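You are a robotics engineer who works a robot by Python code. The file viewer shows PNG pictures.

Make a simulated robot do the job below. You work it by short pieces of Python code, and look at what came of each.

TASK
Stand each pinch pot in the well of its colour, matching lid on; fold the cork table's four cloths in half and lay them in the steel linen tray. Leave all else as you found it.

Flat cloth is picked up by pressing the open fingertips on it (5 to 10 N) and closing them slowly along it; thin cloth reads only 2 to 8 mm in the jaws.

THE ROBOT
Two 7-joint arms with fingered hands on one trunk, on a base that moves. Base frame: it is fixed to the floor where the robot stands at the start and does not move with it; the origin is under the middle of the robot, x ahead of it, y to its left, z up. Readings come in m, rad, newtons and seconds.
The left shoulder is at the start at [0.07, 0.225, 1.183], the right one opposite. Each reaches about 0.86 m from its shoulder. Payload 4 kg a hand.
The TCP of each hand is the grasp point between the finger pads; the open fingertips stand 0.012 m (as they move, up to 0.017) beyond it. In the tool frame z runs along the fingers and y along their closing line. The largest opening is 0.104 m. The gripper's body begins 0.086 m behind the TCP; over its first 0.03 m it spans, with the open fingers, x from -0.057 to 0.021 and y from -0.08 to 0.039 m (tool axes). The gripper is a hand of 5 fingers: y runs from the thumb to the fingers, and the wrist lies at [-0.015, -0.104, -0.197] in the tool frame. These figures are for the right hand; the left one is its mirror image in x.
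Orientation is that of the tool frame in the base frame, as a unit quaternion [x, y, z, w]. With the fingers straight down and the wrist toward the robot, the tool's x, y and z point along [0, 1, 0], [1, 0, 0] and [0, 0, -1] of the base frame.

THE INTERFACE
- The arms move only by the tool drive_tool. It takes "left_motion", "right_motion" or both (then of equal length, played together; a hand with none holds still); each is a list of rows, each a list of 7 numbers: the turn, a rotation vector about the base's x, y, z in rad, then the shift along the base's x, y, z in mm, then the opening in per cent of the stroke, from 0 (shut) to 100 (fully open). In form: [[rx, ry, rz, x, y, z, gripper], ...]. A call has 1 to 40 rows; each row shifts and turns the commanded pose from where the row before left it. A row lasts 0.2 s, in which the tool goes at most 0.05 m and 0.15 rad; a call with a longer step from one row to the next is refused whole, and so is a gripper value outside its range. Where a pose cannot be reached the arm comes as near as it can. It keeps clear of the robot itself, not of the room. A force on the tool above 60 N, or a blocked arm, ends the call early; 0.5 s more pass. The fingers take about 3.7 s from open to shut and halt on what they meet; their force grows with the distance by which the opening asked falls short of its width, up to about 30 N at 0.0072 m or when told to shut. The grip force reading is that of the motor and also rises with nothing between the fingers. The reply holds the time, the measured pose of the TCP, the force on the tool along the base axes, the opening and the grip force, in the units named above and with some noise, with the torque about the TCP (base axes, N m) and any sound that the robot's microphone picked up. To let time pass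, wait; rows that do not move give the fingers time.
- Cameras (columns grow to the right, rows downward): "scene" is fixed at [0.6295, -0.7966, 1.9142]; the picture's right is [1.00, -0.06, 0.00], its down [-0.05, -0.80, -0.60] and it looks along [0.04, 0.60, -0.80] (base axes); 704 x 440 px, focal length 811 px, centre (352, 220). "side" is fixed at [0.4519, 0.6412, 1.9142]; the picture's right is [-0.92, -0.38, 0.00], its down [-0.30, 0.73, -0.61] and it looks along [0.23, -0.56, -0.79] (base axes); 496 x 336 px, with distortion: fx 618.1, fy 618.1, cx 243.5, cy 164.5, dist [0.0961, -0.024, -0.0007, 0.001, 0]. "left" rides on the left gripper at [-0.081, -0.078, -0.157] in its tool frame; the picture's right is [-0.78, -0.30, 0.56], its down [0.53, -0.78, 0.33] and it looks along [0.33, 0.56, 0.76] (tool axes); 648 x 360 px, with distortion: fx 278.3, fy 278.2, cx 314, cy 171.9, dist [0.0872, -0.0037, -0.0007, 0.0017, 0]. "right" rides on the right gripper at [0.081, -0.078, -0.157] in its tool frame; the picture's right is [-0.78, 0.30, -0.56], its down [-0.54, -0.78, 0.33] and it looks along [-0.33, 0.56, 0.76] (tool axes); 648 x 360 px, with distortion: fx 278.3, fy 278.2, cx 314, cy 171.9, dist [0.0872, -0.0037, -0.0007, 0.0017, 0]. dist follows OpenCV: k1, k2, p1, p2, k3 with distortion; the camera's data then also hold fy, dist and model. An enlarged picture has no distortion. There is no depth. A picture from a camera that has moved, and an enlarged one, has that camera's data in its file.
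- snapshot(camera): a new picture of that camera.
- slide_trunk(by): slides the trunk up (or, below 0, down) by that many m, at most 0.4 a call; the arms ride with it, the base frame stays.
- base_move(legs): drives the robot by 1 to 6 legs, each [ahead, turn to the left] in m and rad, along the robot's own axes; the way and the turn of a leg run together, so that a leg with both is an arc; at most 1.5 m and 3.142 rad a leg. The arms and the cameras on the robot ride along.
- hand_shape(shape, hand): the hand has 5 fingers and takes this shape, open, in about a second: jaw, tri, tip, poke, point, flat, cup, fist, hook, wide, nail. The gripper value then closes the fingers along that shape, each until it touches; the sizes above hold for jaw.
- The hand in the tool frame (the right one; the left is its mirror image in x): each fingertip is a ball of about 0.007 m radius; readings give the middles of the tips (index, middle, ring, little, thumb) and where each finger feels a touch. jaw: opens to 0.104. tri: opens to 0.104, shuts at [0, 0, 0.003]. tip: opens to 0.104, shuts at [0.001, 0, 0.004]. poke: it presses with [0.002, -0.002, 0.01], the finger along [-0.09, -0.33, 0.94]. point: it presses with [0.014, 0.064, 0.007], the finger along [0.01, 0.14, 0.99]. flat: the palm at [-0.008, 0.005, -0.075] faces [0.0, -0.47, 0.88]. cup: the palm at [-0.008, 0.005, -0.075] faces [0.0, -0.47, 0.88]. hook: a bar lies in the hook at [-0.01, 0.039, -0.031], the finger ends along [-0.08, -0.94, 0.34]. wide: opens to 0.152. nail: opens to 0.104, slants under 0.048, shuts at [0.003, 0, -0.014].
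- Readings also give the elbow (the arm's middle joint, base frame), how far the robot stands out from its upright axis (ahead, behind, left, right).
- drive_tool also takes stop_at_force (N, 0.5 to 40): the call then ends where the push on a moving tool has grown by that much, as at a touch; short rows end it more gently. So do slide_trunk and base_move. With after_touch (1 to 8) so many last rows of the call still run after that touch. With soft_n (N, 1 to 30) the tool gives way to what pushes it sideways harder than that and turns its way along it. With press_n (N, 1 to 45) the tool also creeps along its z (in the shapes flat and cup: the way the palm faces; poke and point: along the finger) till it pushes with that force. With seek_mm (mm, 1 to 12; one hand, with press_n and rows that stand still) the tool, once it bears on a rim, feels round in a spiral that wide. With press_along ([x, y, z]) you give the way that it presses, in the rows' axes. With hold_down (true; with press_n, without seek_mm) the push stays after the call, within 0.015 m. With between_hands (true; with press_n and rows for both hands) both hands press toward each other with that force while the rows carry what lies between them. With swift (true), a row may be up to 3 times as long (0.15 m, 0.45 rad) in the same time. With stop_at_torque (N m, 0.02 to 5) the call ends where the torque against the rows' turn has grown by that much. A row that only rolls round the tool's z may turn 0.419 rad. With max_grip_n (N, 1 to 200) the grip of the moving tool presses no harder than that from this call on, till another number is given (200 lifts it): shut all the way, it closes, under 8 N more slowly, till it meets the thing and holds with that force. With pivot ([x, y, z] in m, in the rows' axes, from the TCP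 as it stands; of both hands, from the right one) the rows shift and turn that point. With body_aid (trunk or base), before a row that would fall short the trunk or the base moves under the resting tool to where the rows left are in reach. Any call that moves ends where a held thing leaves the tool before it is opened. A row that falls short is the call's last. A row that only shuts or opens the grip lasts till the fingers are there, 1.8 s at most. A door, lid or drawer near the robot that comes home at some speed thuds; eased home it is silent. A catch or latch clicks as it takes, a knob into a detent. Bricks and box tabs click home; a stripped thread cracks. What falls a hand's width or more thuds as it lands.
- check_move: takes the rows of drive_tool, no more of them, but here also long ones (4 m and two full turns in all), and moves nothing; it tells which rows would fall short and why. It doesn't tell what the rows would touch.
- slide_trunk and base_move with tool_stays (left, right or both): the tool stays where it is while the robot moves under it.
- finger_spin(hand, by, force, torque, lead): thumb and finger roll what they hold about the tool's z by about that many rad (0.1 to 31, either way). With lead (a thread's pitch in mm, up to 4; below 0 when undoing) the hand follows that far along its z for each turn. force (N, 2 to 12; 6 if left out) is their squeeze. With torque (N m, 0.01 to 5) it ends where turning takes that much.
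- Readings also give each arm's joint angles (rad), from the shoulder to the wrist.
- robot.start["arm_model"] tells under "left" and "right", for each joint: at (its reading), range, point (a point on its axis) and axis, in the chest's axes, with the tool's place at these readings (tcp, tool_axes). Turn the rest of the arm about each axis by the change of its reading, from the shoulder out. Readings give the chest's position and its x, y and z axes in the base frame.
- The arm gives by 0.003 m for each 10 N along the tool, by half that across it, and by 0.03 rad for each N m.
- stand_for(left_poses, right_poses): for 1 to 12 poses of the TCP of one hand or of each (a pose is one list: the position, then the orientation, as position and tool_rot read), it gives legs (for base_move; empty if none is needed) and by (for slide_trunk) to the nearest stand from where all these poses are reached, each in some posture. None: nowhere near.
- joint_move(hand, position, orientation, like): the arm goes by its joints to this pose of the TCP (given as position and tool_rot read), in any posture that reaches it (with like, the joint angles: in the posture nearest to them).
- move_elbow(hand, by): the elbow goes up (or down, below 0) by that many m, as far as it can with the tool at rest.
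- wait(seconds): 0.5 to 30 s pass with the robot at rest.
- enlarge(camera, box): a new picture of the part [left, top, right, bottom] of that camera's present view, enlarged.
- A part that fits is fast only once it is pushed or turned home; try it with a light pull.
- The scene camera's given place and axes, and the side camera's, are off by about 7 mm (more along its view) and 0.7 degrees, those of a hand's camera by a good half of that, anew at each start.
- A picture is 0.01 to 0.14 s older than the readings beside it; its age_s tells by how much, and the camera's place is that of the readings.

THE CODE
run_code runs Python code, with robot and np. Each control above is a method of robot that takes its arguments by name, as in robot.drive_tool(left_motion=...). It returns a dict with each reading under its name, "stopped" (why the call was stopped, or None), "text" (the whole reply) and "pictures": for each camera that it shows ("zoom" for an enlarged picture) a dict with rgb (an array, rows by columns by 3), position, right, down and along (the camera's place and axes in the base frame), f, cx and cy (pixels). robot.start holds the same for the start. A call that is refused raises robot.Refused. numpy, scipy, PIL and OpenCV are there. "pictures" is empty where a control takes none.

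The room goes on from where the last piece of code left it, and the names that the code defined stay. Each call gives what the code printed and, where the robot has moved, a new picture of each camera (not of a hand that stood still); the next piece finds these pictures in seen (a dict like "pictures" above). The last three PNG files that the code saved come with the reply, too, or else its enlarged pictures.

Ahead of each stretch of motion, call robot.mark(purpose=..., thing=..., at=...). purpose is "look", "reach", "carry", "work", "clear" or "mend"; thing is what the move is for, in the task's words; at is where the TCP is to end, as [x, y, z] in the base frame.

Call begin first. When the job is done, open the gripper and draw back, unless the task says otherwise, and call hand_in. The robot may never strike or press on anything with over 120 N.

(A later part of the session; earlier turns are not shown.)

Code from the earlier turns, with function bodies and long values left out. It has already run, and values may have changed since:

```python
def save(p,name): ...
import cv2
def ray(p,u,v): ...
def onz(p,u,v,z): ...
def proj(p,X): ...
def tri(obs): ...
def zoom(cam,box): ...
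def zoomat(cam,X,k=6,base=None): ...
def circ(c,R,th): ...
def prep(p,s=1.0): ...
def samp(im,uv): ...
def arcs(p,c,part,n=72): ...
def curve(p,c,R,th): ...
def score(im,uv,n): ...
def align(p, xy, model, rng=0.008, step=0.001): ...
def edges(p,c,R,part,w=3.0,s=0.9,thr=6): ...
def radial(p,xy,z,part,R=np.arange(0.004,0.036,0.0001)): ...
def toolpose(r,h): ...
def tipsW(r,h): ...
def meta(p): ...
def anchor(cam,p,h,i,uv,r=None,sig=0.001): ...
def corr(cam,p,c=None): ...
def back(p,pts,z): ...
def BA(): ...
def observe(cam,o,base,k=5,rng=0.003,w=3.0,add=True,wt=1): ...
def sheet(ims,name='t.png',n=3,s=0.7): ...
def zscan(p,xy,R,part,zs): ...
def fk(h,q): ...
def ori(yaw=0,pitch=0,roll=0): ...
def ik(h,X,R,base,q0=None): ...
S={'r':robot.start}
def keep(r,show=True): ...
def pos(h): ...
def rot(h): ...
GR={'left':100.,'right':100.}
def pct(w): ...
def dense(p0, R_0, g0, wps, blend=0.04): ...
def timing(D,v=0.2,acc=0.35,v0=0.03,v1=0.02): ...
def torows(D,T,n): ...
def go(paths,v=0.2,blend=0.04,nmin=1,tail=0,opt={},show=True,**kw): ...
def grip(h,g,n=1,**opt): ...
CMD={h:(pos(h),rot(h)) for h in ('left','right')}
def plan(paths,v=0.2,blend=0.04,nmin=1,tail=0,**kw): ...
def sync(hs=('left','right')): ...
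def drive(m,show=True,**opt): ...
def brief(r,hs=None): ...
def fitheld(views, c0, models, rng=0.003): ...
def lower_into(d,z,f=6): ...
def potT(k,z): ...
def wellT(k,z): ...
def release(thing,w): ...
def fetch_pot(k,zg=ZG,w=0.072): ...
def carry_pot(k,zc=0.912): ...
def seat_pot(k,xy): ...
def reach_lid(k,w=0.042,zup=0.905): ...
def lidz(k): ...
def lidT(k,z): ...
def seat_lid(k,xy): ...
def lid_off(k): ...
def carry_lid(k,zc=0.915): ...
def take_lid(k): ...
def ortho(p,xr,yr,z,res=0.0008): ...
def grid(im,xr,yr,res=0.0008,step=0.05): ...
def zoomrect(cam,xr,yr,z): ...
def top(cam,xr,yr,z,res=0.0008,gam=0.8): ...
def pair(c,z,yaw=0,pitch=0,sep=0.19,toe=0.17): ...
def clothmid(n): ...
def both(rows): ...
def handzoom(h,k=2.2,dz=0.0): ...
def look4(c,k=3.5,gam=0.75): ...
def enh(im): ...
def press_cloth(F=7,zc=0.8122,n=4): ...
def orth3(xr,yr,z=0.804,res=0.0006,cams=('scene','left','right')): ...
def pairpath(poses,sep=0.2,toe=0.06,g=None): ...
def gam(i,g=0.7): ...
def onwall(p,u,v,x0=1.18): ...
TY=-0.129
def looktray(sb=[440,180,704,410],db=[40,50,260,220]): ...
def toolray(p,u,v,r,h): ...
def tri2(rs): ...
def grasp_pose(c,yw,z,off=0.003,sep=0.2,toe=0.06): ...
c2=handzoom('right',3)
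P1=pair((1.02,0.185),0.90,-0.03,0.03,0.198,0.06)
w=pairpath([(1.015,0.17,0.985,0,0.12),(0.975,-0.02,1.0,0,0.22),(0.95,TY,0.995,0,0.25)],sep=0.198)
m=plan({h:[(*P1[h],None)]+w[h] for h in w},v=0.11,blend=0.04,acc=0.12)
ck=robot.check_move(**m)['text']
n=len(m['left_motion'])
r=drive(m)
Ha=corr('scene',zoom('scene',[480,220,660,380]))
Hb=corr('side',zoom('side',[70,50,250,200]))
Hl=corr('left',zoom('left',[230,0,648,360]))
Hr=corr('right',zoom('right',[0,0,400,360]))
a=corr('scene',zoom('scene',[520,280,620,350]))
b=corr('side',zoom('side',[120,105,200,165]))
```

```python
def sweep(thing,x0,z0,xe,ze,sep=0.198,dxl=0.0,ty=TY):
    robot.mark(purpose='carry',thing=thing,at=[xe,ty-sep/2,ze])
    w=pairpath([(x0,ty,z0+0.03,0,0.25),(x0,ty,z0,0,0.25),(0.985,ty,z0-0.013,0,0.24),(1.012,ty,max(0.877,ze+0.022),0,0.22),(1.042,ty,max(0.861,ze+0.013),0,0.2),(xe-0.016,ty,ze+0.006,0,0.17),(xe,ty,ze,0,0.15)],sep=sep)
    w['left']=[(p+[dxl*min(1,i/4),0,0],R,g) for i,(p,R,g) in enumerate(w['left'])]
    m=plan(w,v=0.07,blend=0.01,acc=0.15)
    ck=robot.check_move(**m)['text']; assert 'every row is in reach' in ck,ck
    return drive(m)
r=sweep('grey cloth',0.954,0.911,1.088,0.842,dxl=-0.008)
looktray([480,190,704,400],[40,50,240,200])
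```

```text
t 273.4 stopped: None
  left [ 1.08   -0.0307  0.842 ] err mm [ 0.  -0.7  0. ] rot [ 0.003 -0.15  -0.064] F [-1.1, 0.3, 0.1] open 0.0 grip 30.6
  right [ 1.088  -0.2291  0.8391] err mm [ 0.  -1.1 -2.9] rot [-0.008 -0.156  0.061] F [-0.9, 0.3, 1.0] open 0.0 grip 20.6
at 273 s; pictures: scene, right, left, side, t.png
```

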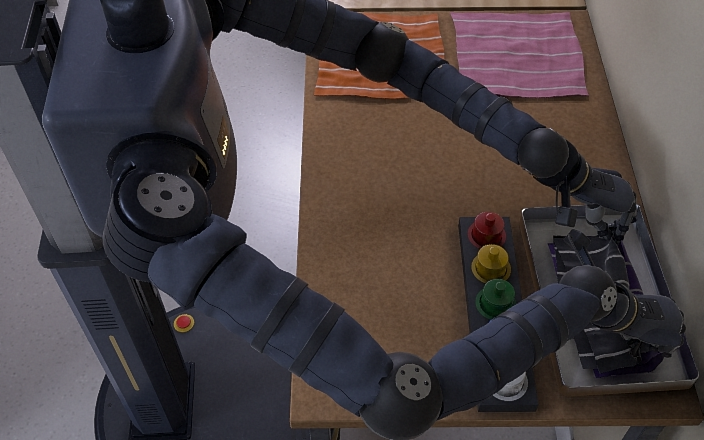

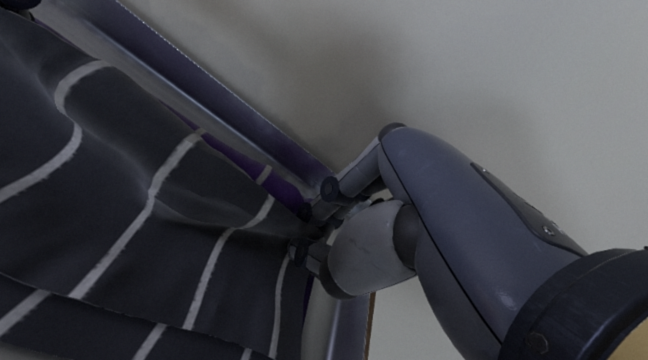

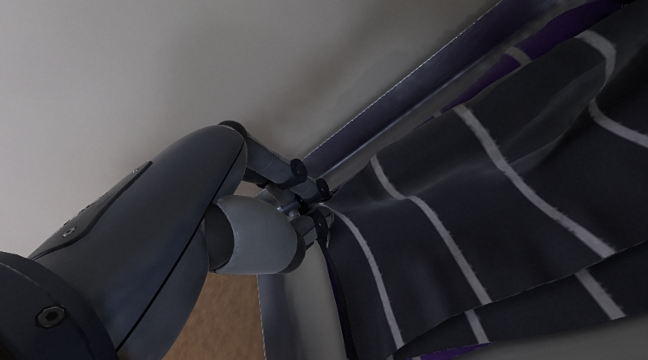

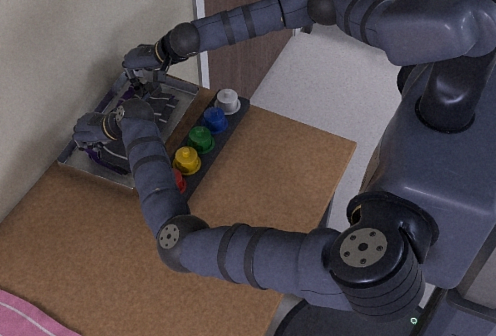

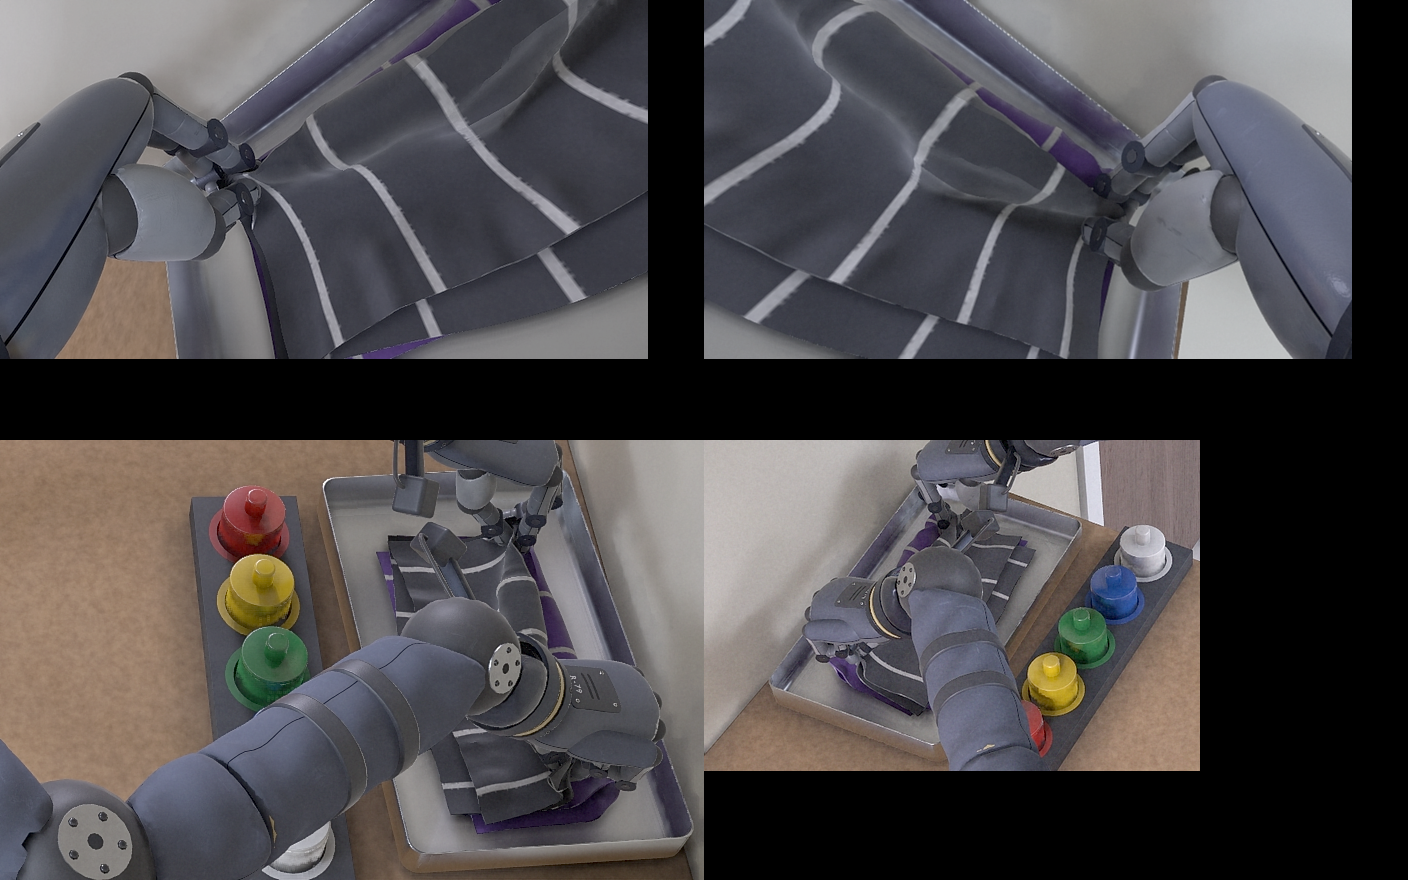

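```python
def letgo(thing,xe,ze,ty=TY,xf=1.11):
    robot.mark(purpose='clear',thing=thing,at=[1.07,ty-0.07,0.95])
    drive(both([[0,0,0,1.5,0,-1,pct(0.004)],[0,0,0,1.5,0,-1,pct(0.008)],[0,0,0,0,0,0,pct(0.018)]]))
    w=pairpath([(xf-0.006,ty,ze+0.012,0,0.24),(xf,ty,ze+0.035,0,0.3),(xf-0.004,ty,ze+0.075,0,0.3)],g=pct(0.018))
    w2=pairpath([(1.06,ty+0.03,0.965,0,0.15)],g=pct(0.035))
    return go({h:w[h]+w2[h] for h in w},v=0.09,blend=0.012,acc=0.15)
r=letgo('grey cloth',1.088,0.842)
looktray([480,190,704,400],[40,50,240,200])
orth3((0.93,1.18),(-0.31,0.06),z=0.815,res=0.0006,cams=('scene','left','right','side'))
```

```text
t 274.6 stopped: None
  left [ 1.0831 -0.0307  0.8396] err mm [ 0.1 -0.7 -0.4] rot [ 0.004 -0.151 -0.062] F [-0.9, 0.5, 0.9] open 0.0186 grip 0.0
  right [ 1.0903 -0.2285  0.8371] err mm [-0.7 -0.5 -2.9] rot [-0.006 -0.147  0.062] F [0.2, -0.7, 1.3] open 0.0182 grip 0.0
t 277.7 stopped: None
  left [1.0602 0.0002 0.9649] err mm [ 0.2 -0.8 -0.1] rot [ 0.001 -0.152 -0.061] F [0.4, -0.4, -0.6] open 0.0341 grip 0.0
  right [ 1.0593 -0.1996  0.9621] err mm [-0.7 -0.6 -2.9] rot [-0.007 -0.149  0.059] F [1.2, -1.0, 0.4] open 0.0334 grip 0.1
at 278 s; pictures: scene, right, left, side, t.png, o.png
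```

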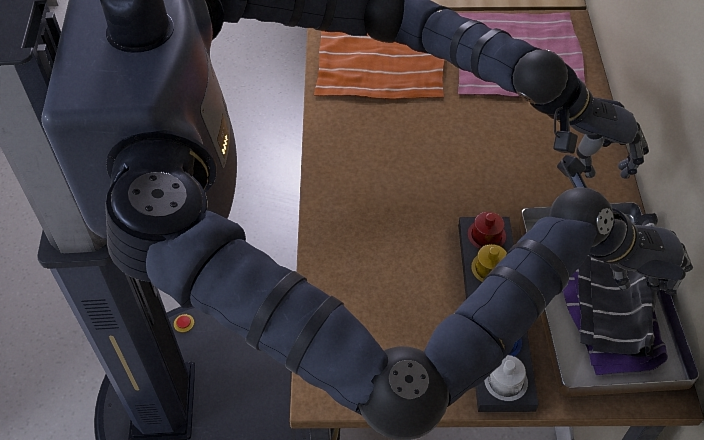

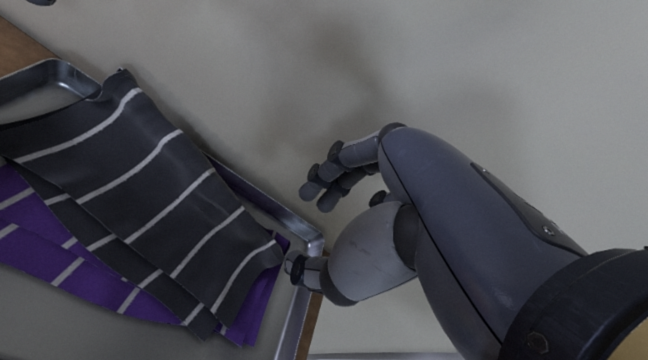

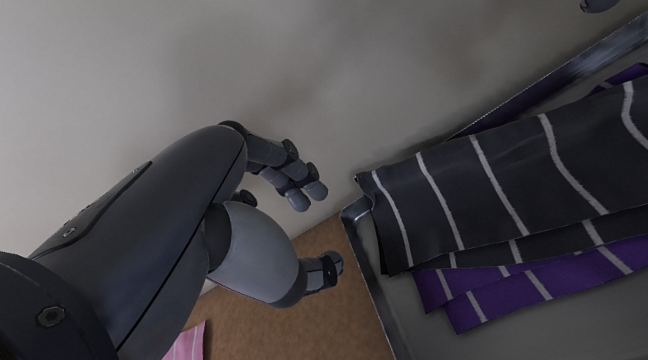

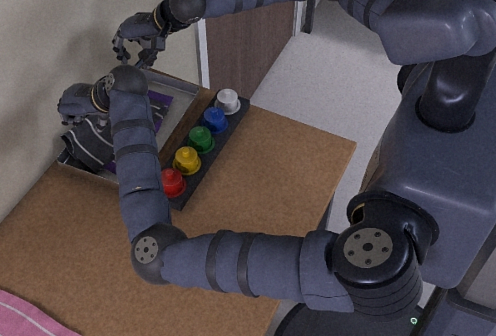

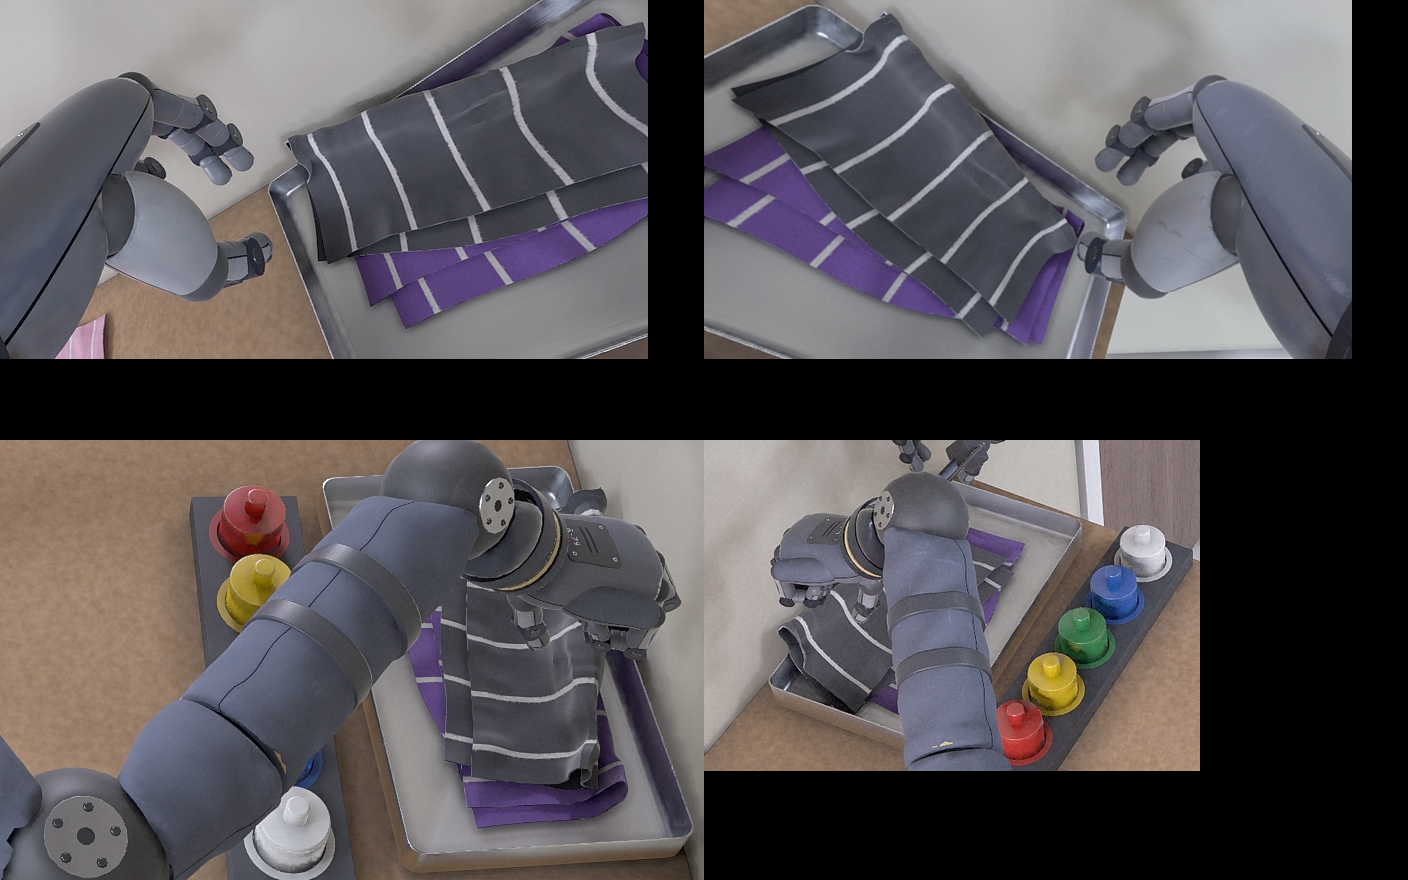

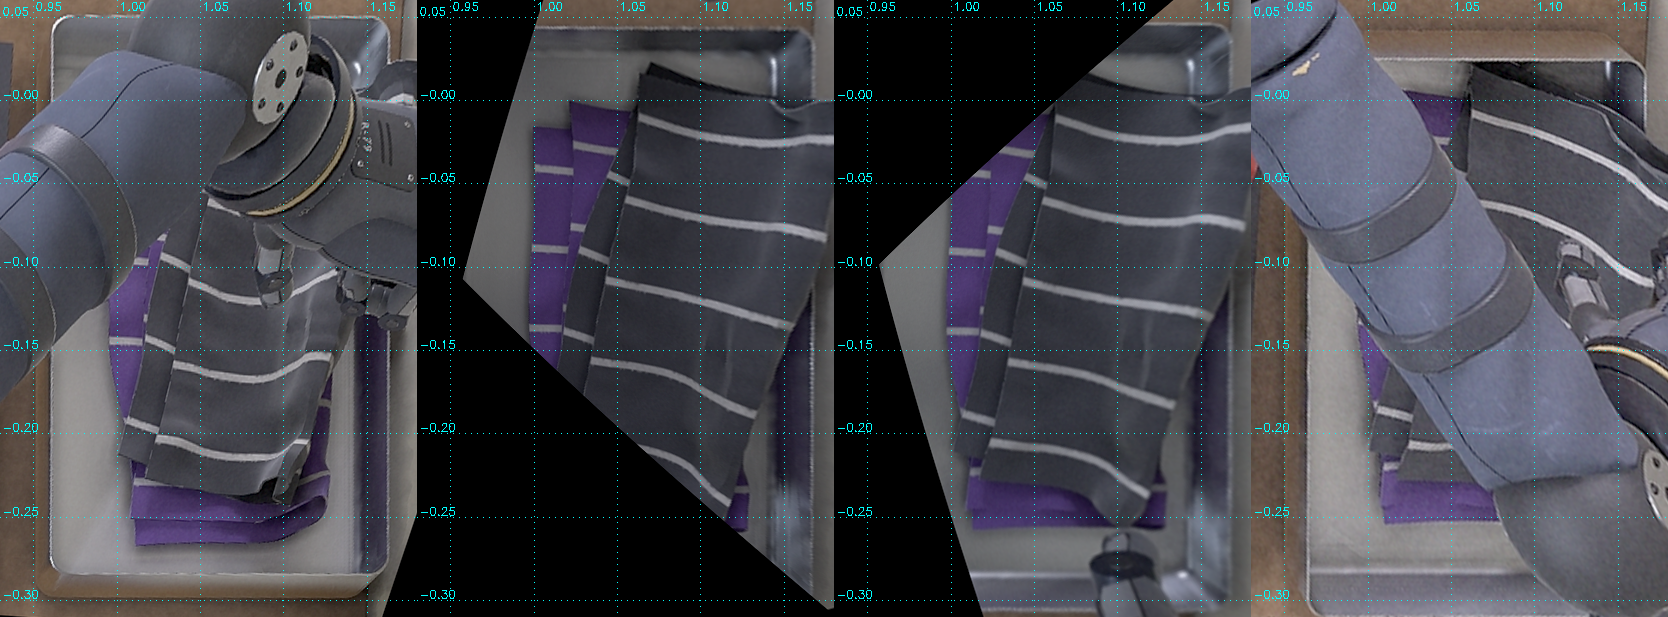

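```python
Hl=corr('left',zoom('left',[320,150,540,345])); Hr=corr('right',zoom('right',[0,40,200,200])); Hb=corr('side',zoom('side',[45,110,145,190])); Ha=corr('scene',zoom('scene',[570,305,687,385]))
sheet([gam(p['rgb'],0.5) for p in (Hl,Hr,Hb,Ha)],n=2,s=1)
```

```text
at 278 s; pictures: t.png
```

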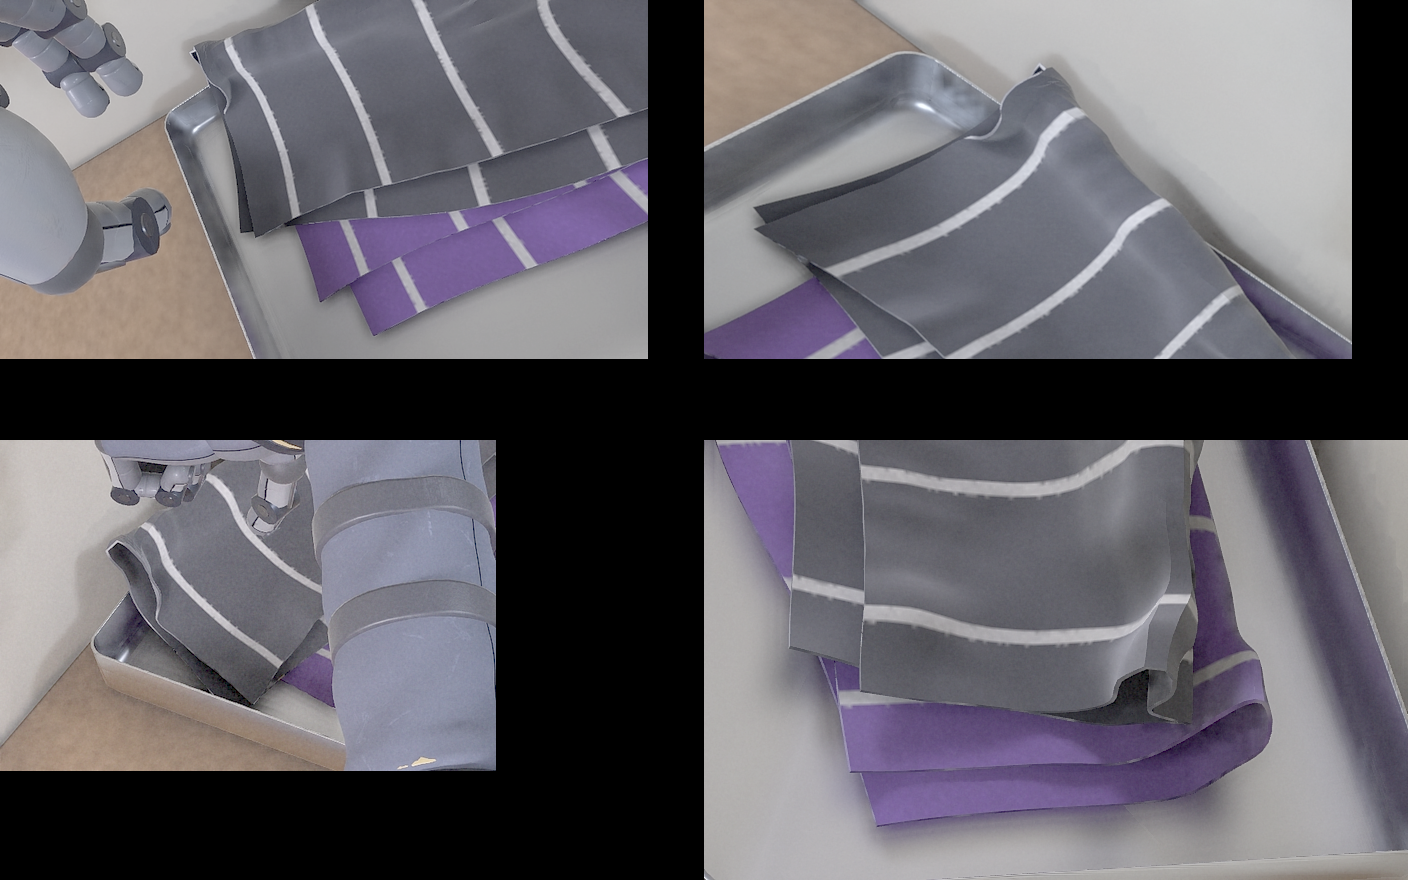

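```python
print(S['r']['t'],pos('left'),pos('right'),GR)
print('top corner',tri([(Hl,255,237),(Hr,51,229),(Hb,257,266)]))
print('bottom corner',tri([(Hl,241,231),(Hr,51,208)]))
print('crease end',tri([(Hl,194,50),(Hr,336,66),(Hb,108,109)]))
print('stripe1 hem',tri([(Hl,295,216),(Hr,135,278),(Hb,280,228)]))
print('edge kink',tri([(Hl,224,113),(Hr,266,138),(Hb,157,181)]))
print('purple top corner',onz(Hl,320,301,0.809),'purple edge',onz(Hl,298,226,0.808),onz(Hr,117,279,0.808))
print('tray rim left',[onz(Hl,u,v,0.834) for u,v in [(170,140),(250,355)]],[onz(Hr,u,v,0.834) for u,v in [(0,153),(170,61)]])
```

```text
277.7 [1.0602 0.0002 0.9649] [ 1.0593 -0.1996  0.9621] {'left': 33.65384615384615, 'right': 33.65384615384615}
top corner (array([1.0648, 0.0177, 0.8087]), [0.0009, 0.001, 0.0017])
bottom corner (array([1.0741, 0.026 , 0.8041]), [0.0, 0.0])
crease end (array([ 1.1611, -0.012 ,  0.8621]), [0.001, 0.0008, 0.0002])
stripe1 hem (array([ 1.0653, -0.0097,  0.8076]), [0.0017, 0.0015, 0.0003])
edge kink (array([ 1.136 , -0.0029,  0.8237]), [0.0007, 0.0014, 0.0013])
purple top corner [1.0224 0.0009 0.809 ] purple edge [ 1.0598 -0.0069  0.808 ] [ 1.0617 -0.0081  0.808 ]
tray rim left [array([1.1346, 0.0348, 0.834 ]), array([1.0095, 0.0372, 0.834 ])] [array([1.07  , 0.0339, 0.834 ]), array([1.1366, 0.0357, 0.834 ])]
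at 278 s; pictures: none, as the robot has not moved
```

```python
sync()
RL=pair((0,0),0,0,0.4,0.2,0.06)['left'][1]
th=np.array(S['r']['left_fingertips'][4]); print(th)
def tcp_for(tip,R,t=th): return np.array(tip)-R.apply(t)
robot.mark(purpose='mend',thing='grey cloth',at=tcp_for([1.023,0.005,0.811],RL).tolist())
m=plan({'left':[(tcp_for([1.07,0.003,0.875],RL),RL,None),(tcp_for([1.078,0.003,0.826],RL),RL,None)]},v=0.08,blend=0.02)
ck=robot.check_move(**m)['text']; assert 'every row is in reach' in ck,ck
r=drive(m); print(tipsW(r,'left'))
dz=(0.8115-tipsW(r,'left')[4][2])*1000
drive({'left_motion':[[0,0,0,0,0,float(dz*a),GR['left']] for a in (0.25,0.3,0.22,0.15,0.08)]},show=True)
r=drive({'left_motion':[[0,0,0,0,0,0,GR['left']]]*4},press_n=4,press_along=[0,0,-1]); print(tipsW(r,'left'))
a=handzoom('left',2.2); b=corr('right',zoom('right',[0,20,220,200])); d2=corr('side',zoom('side',[45,110,145,190]))
sheet([gam(p['rgb'],0.5) for p in (a,b,d2)],n=3,s=0.8)
```

```text
[ 0.0003 -0.0249  0.0029]
t 280.1 stopped: None
  left [1.1006 0.0013 0.838 ] err mm [ 0.9  0.1 -0.3] rot [ 0.019 -0.4   -0.061] F [-1.1, 0.2, 0.3] open 0.0341 grip 0.1
  right [ 1.0593 -0.1994  0.962 ] err mm [ 0.   0.2 -0.1] rot [-0.007 -0.149  0.059] F [0.9, -1.5, 0.6] open 0.0334 grip 0.0
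[[ 1.1238 -0.0086  0.8435]
 [ 1.1259  0.0086  0.8445]
 [ 1.0735  0.026   0.8866]
 [ 1.071   0.0384  0.8932]
 [ 1.0789  0.0032  0.8257]]
t 281.6 stopped: None
  left [1.0995 0.0015 0.8255] err mm [-0.2  0.3  1.3] rot [ 0.017 -0.399 -0.063] F [-0.1, -0.8, 4.3] open 0.035 grip 0.1
  right [ 1.0588 -0.1994  0.9624] err mm [-0.5  0.2  0.3] rot [-0.007 -0.149  0.059] F [0.9, -1.5, 0.4] open 0.0334 grip 0.0
t 282.8 stopped: None
  left [1.0999 0.0016 0.8263] err mm [0. 0. 0.] rot [ 0.019 -0.4   -0.061] F [0.7, -0.8, 4.6] open 0.0365 grip 0.1
  right [ 1.059  -0.1994  0.9623] err mm [-0.3  0.2  0.2] rot [-0.007 -0.149  0.059] F [0.9, -1.6, 0.4] open 0.0334 grip 0.0
  extra: {'left_mean force': [0.48, -0.67, 4.67], 'right_mean force': [0.98, -1.46, 0.43]}
[[ 1.1231 -0.0083  0.8318]
 [ 1.1252  0.0089  0.8328]
 [ 1.0728  0.0263  0.8749]
 [ 1.0703  0.0387  0.8815]
 [ 1.0775  0.003   0.8137]]
at 283 s; pictures: scene, left, side, t.png
```

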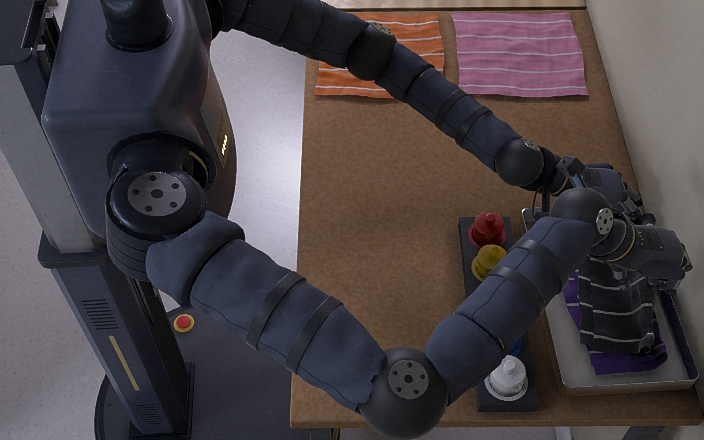

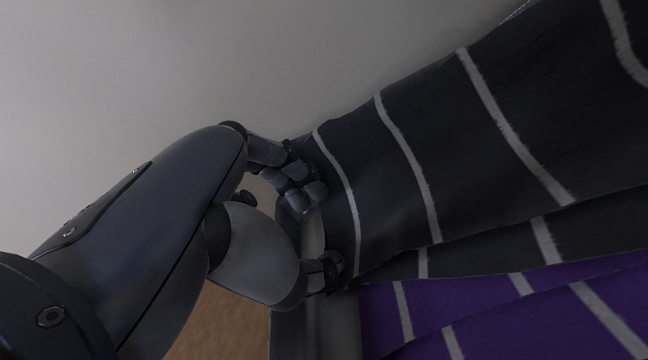

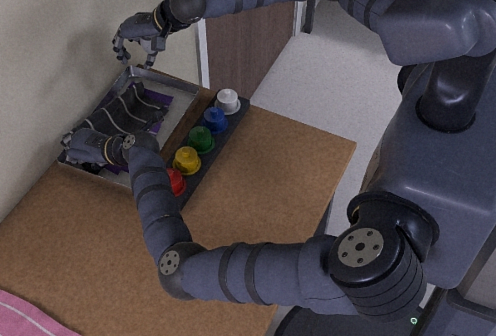

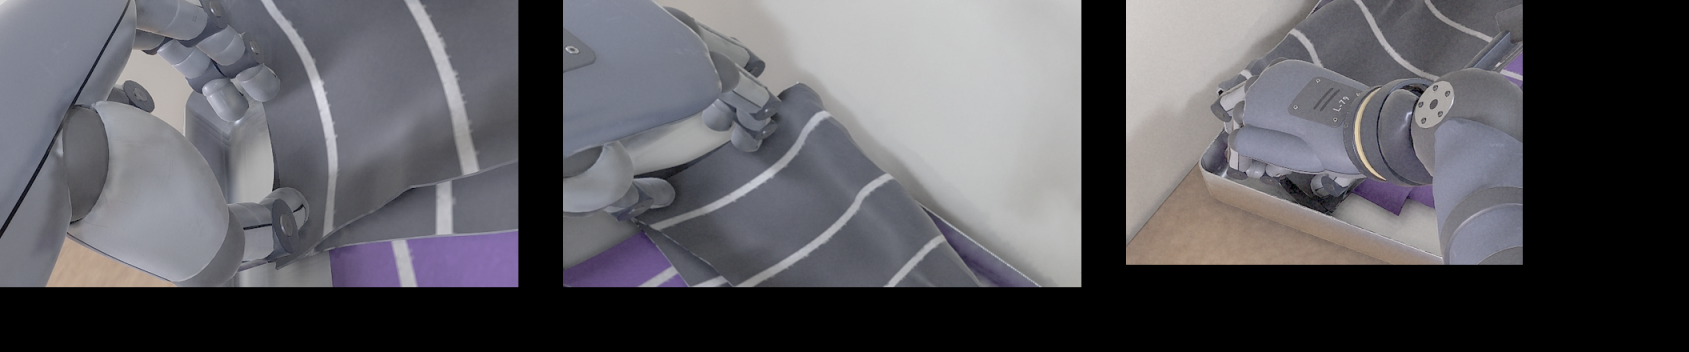

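```python
r=drive({'left_motion':[[0,0,0,-d,0.03*d,0,GR['left']] for d in (2,3.5,4.5,4.5,4.5,4,2)]},press_n=4,press_along=[0,0,-1]); print(tipsW(r,'left')[4])
def lookL():
    a=handzoom('left',1.8); b=corr('right',zoom('right',[0,20,300,300])); d2=corr('side',zoom('side',[45,110,165,200]))
    sheet([gam(p['rgb'],0.5) for p in (a,b,d2)],n=3,s=0.8)
lookL()
```

```text
t 284.7 stopped: None
  left [1.0756 0.0017 0.8263] err mm [0. 0. 0.] rot [ 0.019 -0.4   -0.061] F [2.1, -0.8, 2.3] open 0.0357 grip 0.1
  right [ 1.059  -0.1995  0.9623] err mm [-0.3  0.1  0.2] rot [-0.007 -0.149  0.059] F [0.9, -1.5, 0.4] open 0.0334 grip 0.1
[1.0541 0.0029 0.8141]
at 285 s; pictures: scene, left, side, t.png
```

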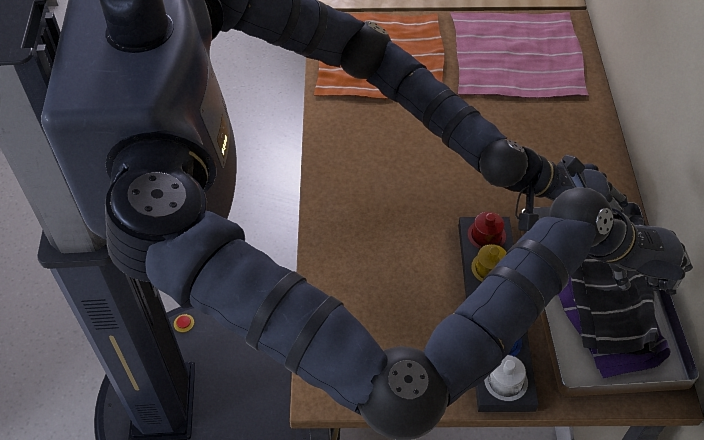

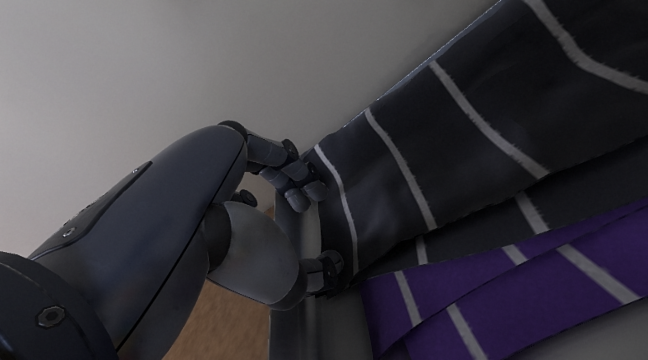

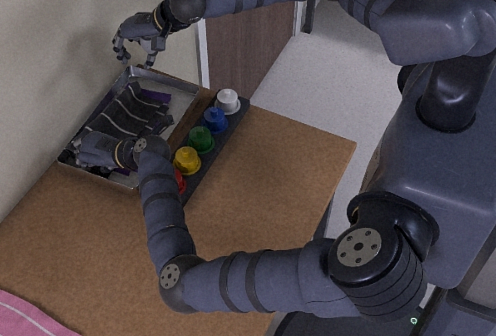

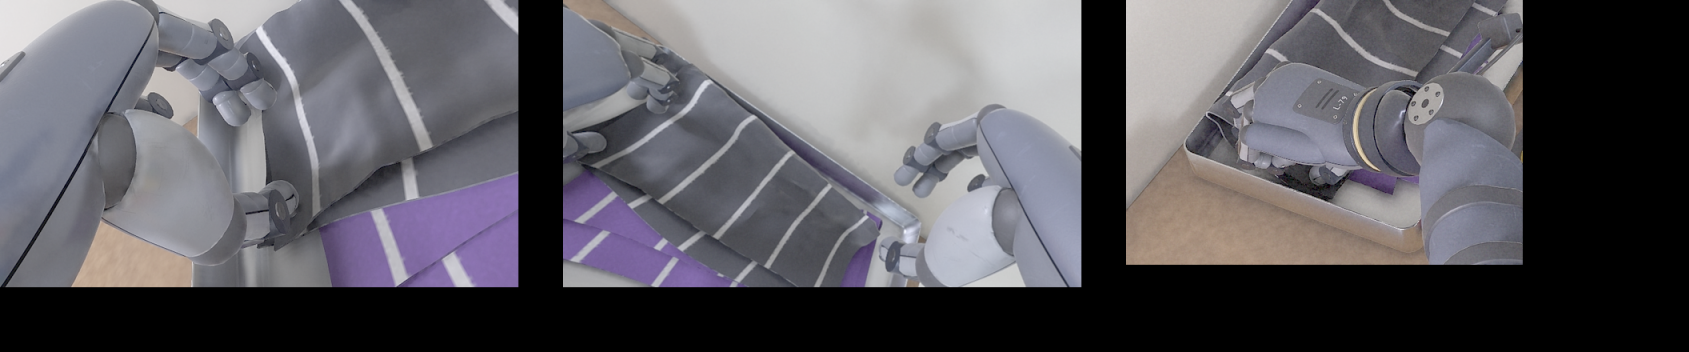

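```python
orth3((0.93,1.18),(-0.31,0.06),z=0.812,res=0.0006,cams=('scene','left','right','side'))
```

```text
at 285 s; pictures: o.png
```

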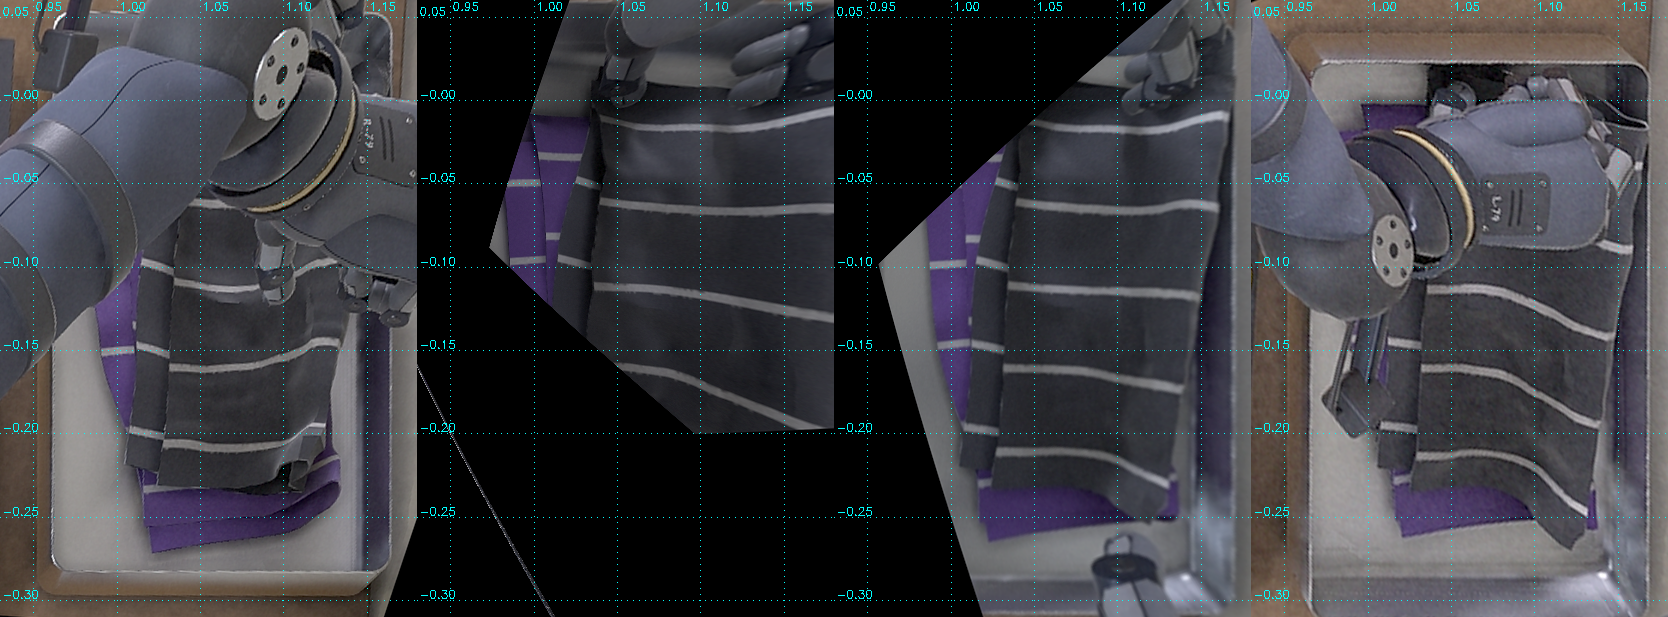

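```python
RR=pair((0,0),0,0,0.015,0.2,0.08)['right'][1]
CMD['right']=(pos('right'),rot('right'))
robot.mark(purpose='mend',thing='purple cloth',at=[1.056,-0.251,0.816])
m=plan({'right':[([1.056,-0.25,0.875],RR,None),([1.056,-0.251,0.834],RR,None)]},v=0.09,blend=0.02)
ck=robot.check_move(**m)['text']; assert 'every row is in reach' in ck,ck
r=drive(m)
dz=(0.8155-pos('right')[2])*1000
drive({'right_motion':[[0,0,0,0,0,float(dz*a),GR['right']] for a in (0.2,0.25,0.22,0.16,0.11,0.06)]},show=True)
r=drive({'right_motion':[[0,0,0,0,0,0,GR['right']]]*4},press_n=5); print(tipsW(r,'right')[[0,1,4]])
robot.mark(purpose='mend',thing='grey cloth',at=(pos('left')+[-0.03,0,0]).tolist())
r=drive({'left_motion':[[0,0,0,-d,0.05*d,0,GR['left']] for d in (2,3.5,4.5,4.5,4.5,4.5,4,2)]},press_n=4,press_along=[0,0,-1]); print(tipsW(r,'left')[4])
orth3((0.93,1.18),(-0.31,0.06),z=0.812,res=0.0006,cams=('scene','left','right','side'))
```

```text
t 286.9 stopped: None
  left [1.0756 0.0021 0.8266] err mm [0.  0.4 0.3] rot [ 0.019 -0.4   -0.061] F [1.9, -0.3, 3.5] open 0.0358 grip 0.1
  right [ 1.0559 -0.2514  0.8339] err mm [-0.1 -0.4 -0.1] rot [ 0.001 -0.016  0.078] F [1.0, -0.6, 1.8] open 0.0334 grip 0.1
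t 288.3 stopped: None
  left [1.0754 0.0023 0.8267] err mm [-0.2  0.6  0.4] rot [ 0.019 -0.4   -0.061] F [2.0, -0.5, 2.2] open 0.0355 grip 0.0
  right [ 1.0558 -0.2515  0.8175] err mm [-0.2 -0.5  1.9] rot [ 0.001 -0.016  0.078] F [-0.5, -1.0, 5.0] open 0.0338 grip 0.1
t 289.2 stopped: None
  left [1.0754 0.0022 0.8266] err mm [-0.2  0.5  0.3] rot [ 0.019 -0.4   -0.061] F [1.9, -0.2, 2.5] open 0.0355 grip 0.0
  right [ 1.0558 -0.2516  0.8172] err mm [0. 0. 0.] rot [ 0.001 -0.016  0.078] F [-0.1, -1.3, 4.4] open 0.0354 grip 0.0
  extra: {'left_mean force': [1.92, -0.25, 2.47], 'right_mean force': [-0.21, -1.16, 4.61]}
[[ 1.0792 -0.2407  0.8138]
 [ 1.0801 -0.257   0.8127]
 [ 1.031  -0.2537  0.8136]]
t 291.3 stopped: None
  left [1.0457 0.0037 0.8265] err mm [0. 0. 0.] rot [ 0.017 -0.402 -0.061] F [2.5, -1.0, 4.0] open 0.0368 grip 0.0
  right [ 1.0556 -0.2516  0.8172] err mm [-0.2  0.   0. ] rot [ 0.003 -0.014  0.081] F [0.1, -1.3, 4.5] open 0.0355 grip 0.2
[1.0239 0.0052 0.8133]
at 291 s; pictures: scene, right, left, side, o.png
```

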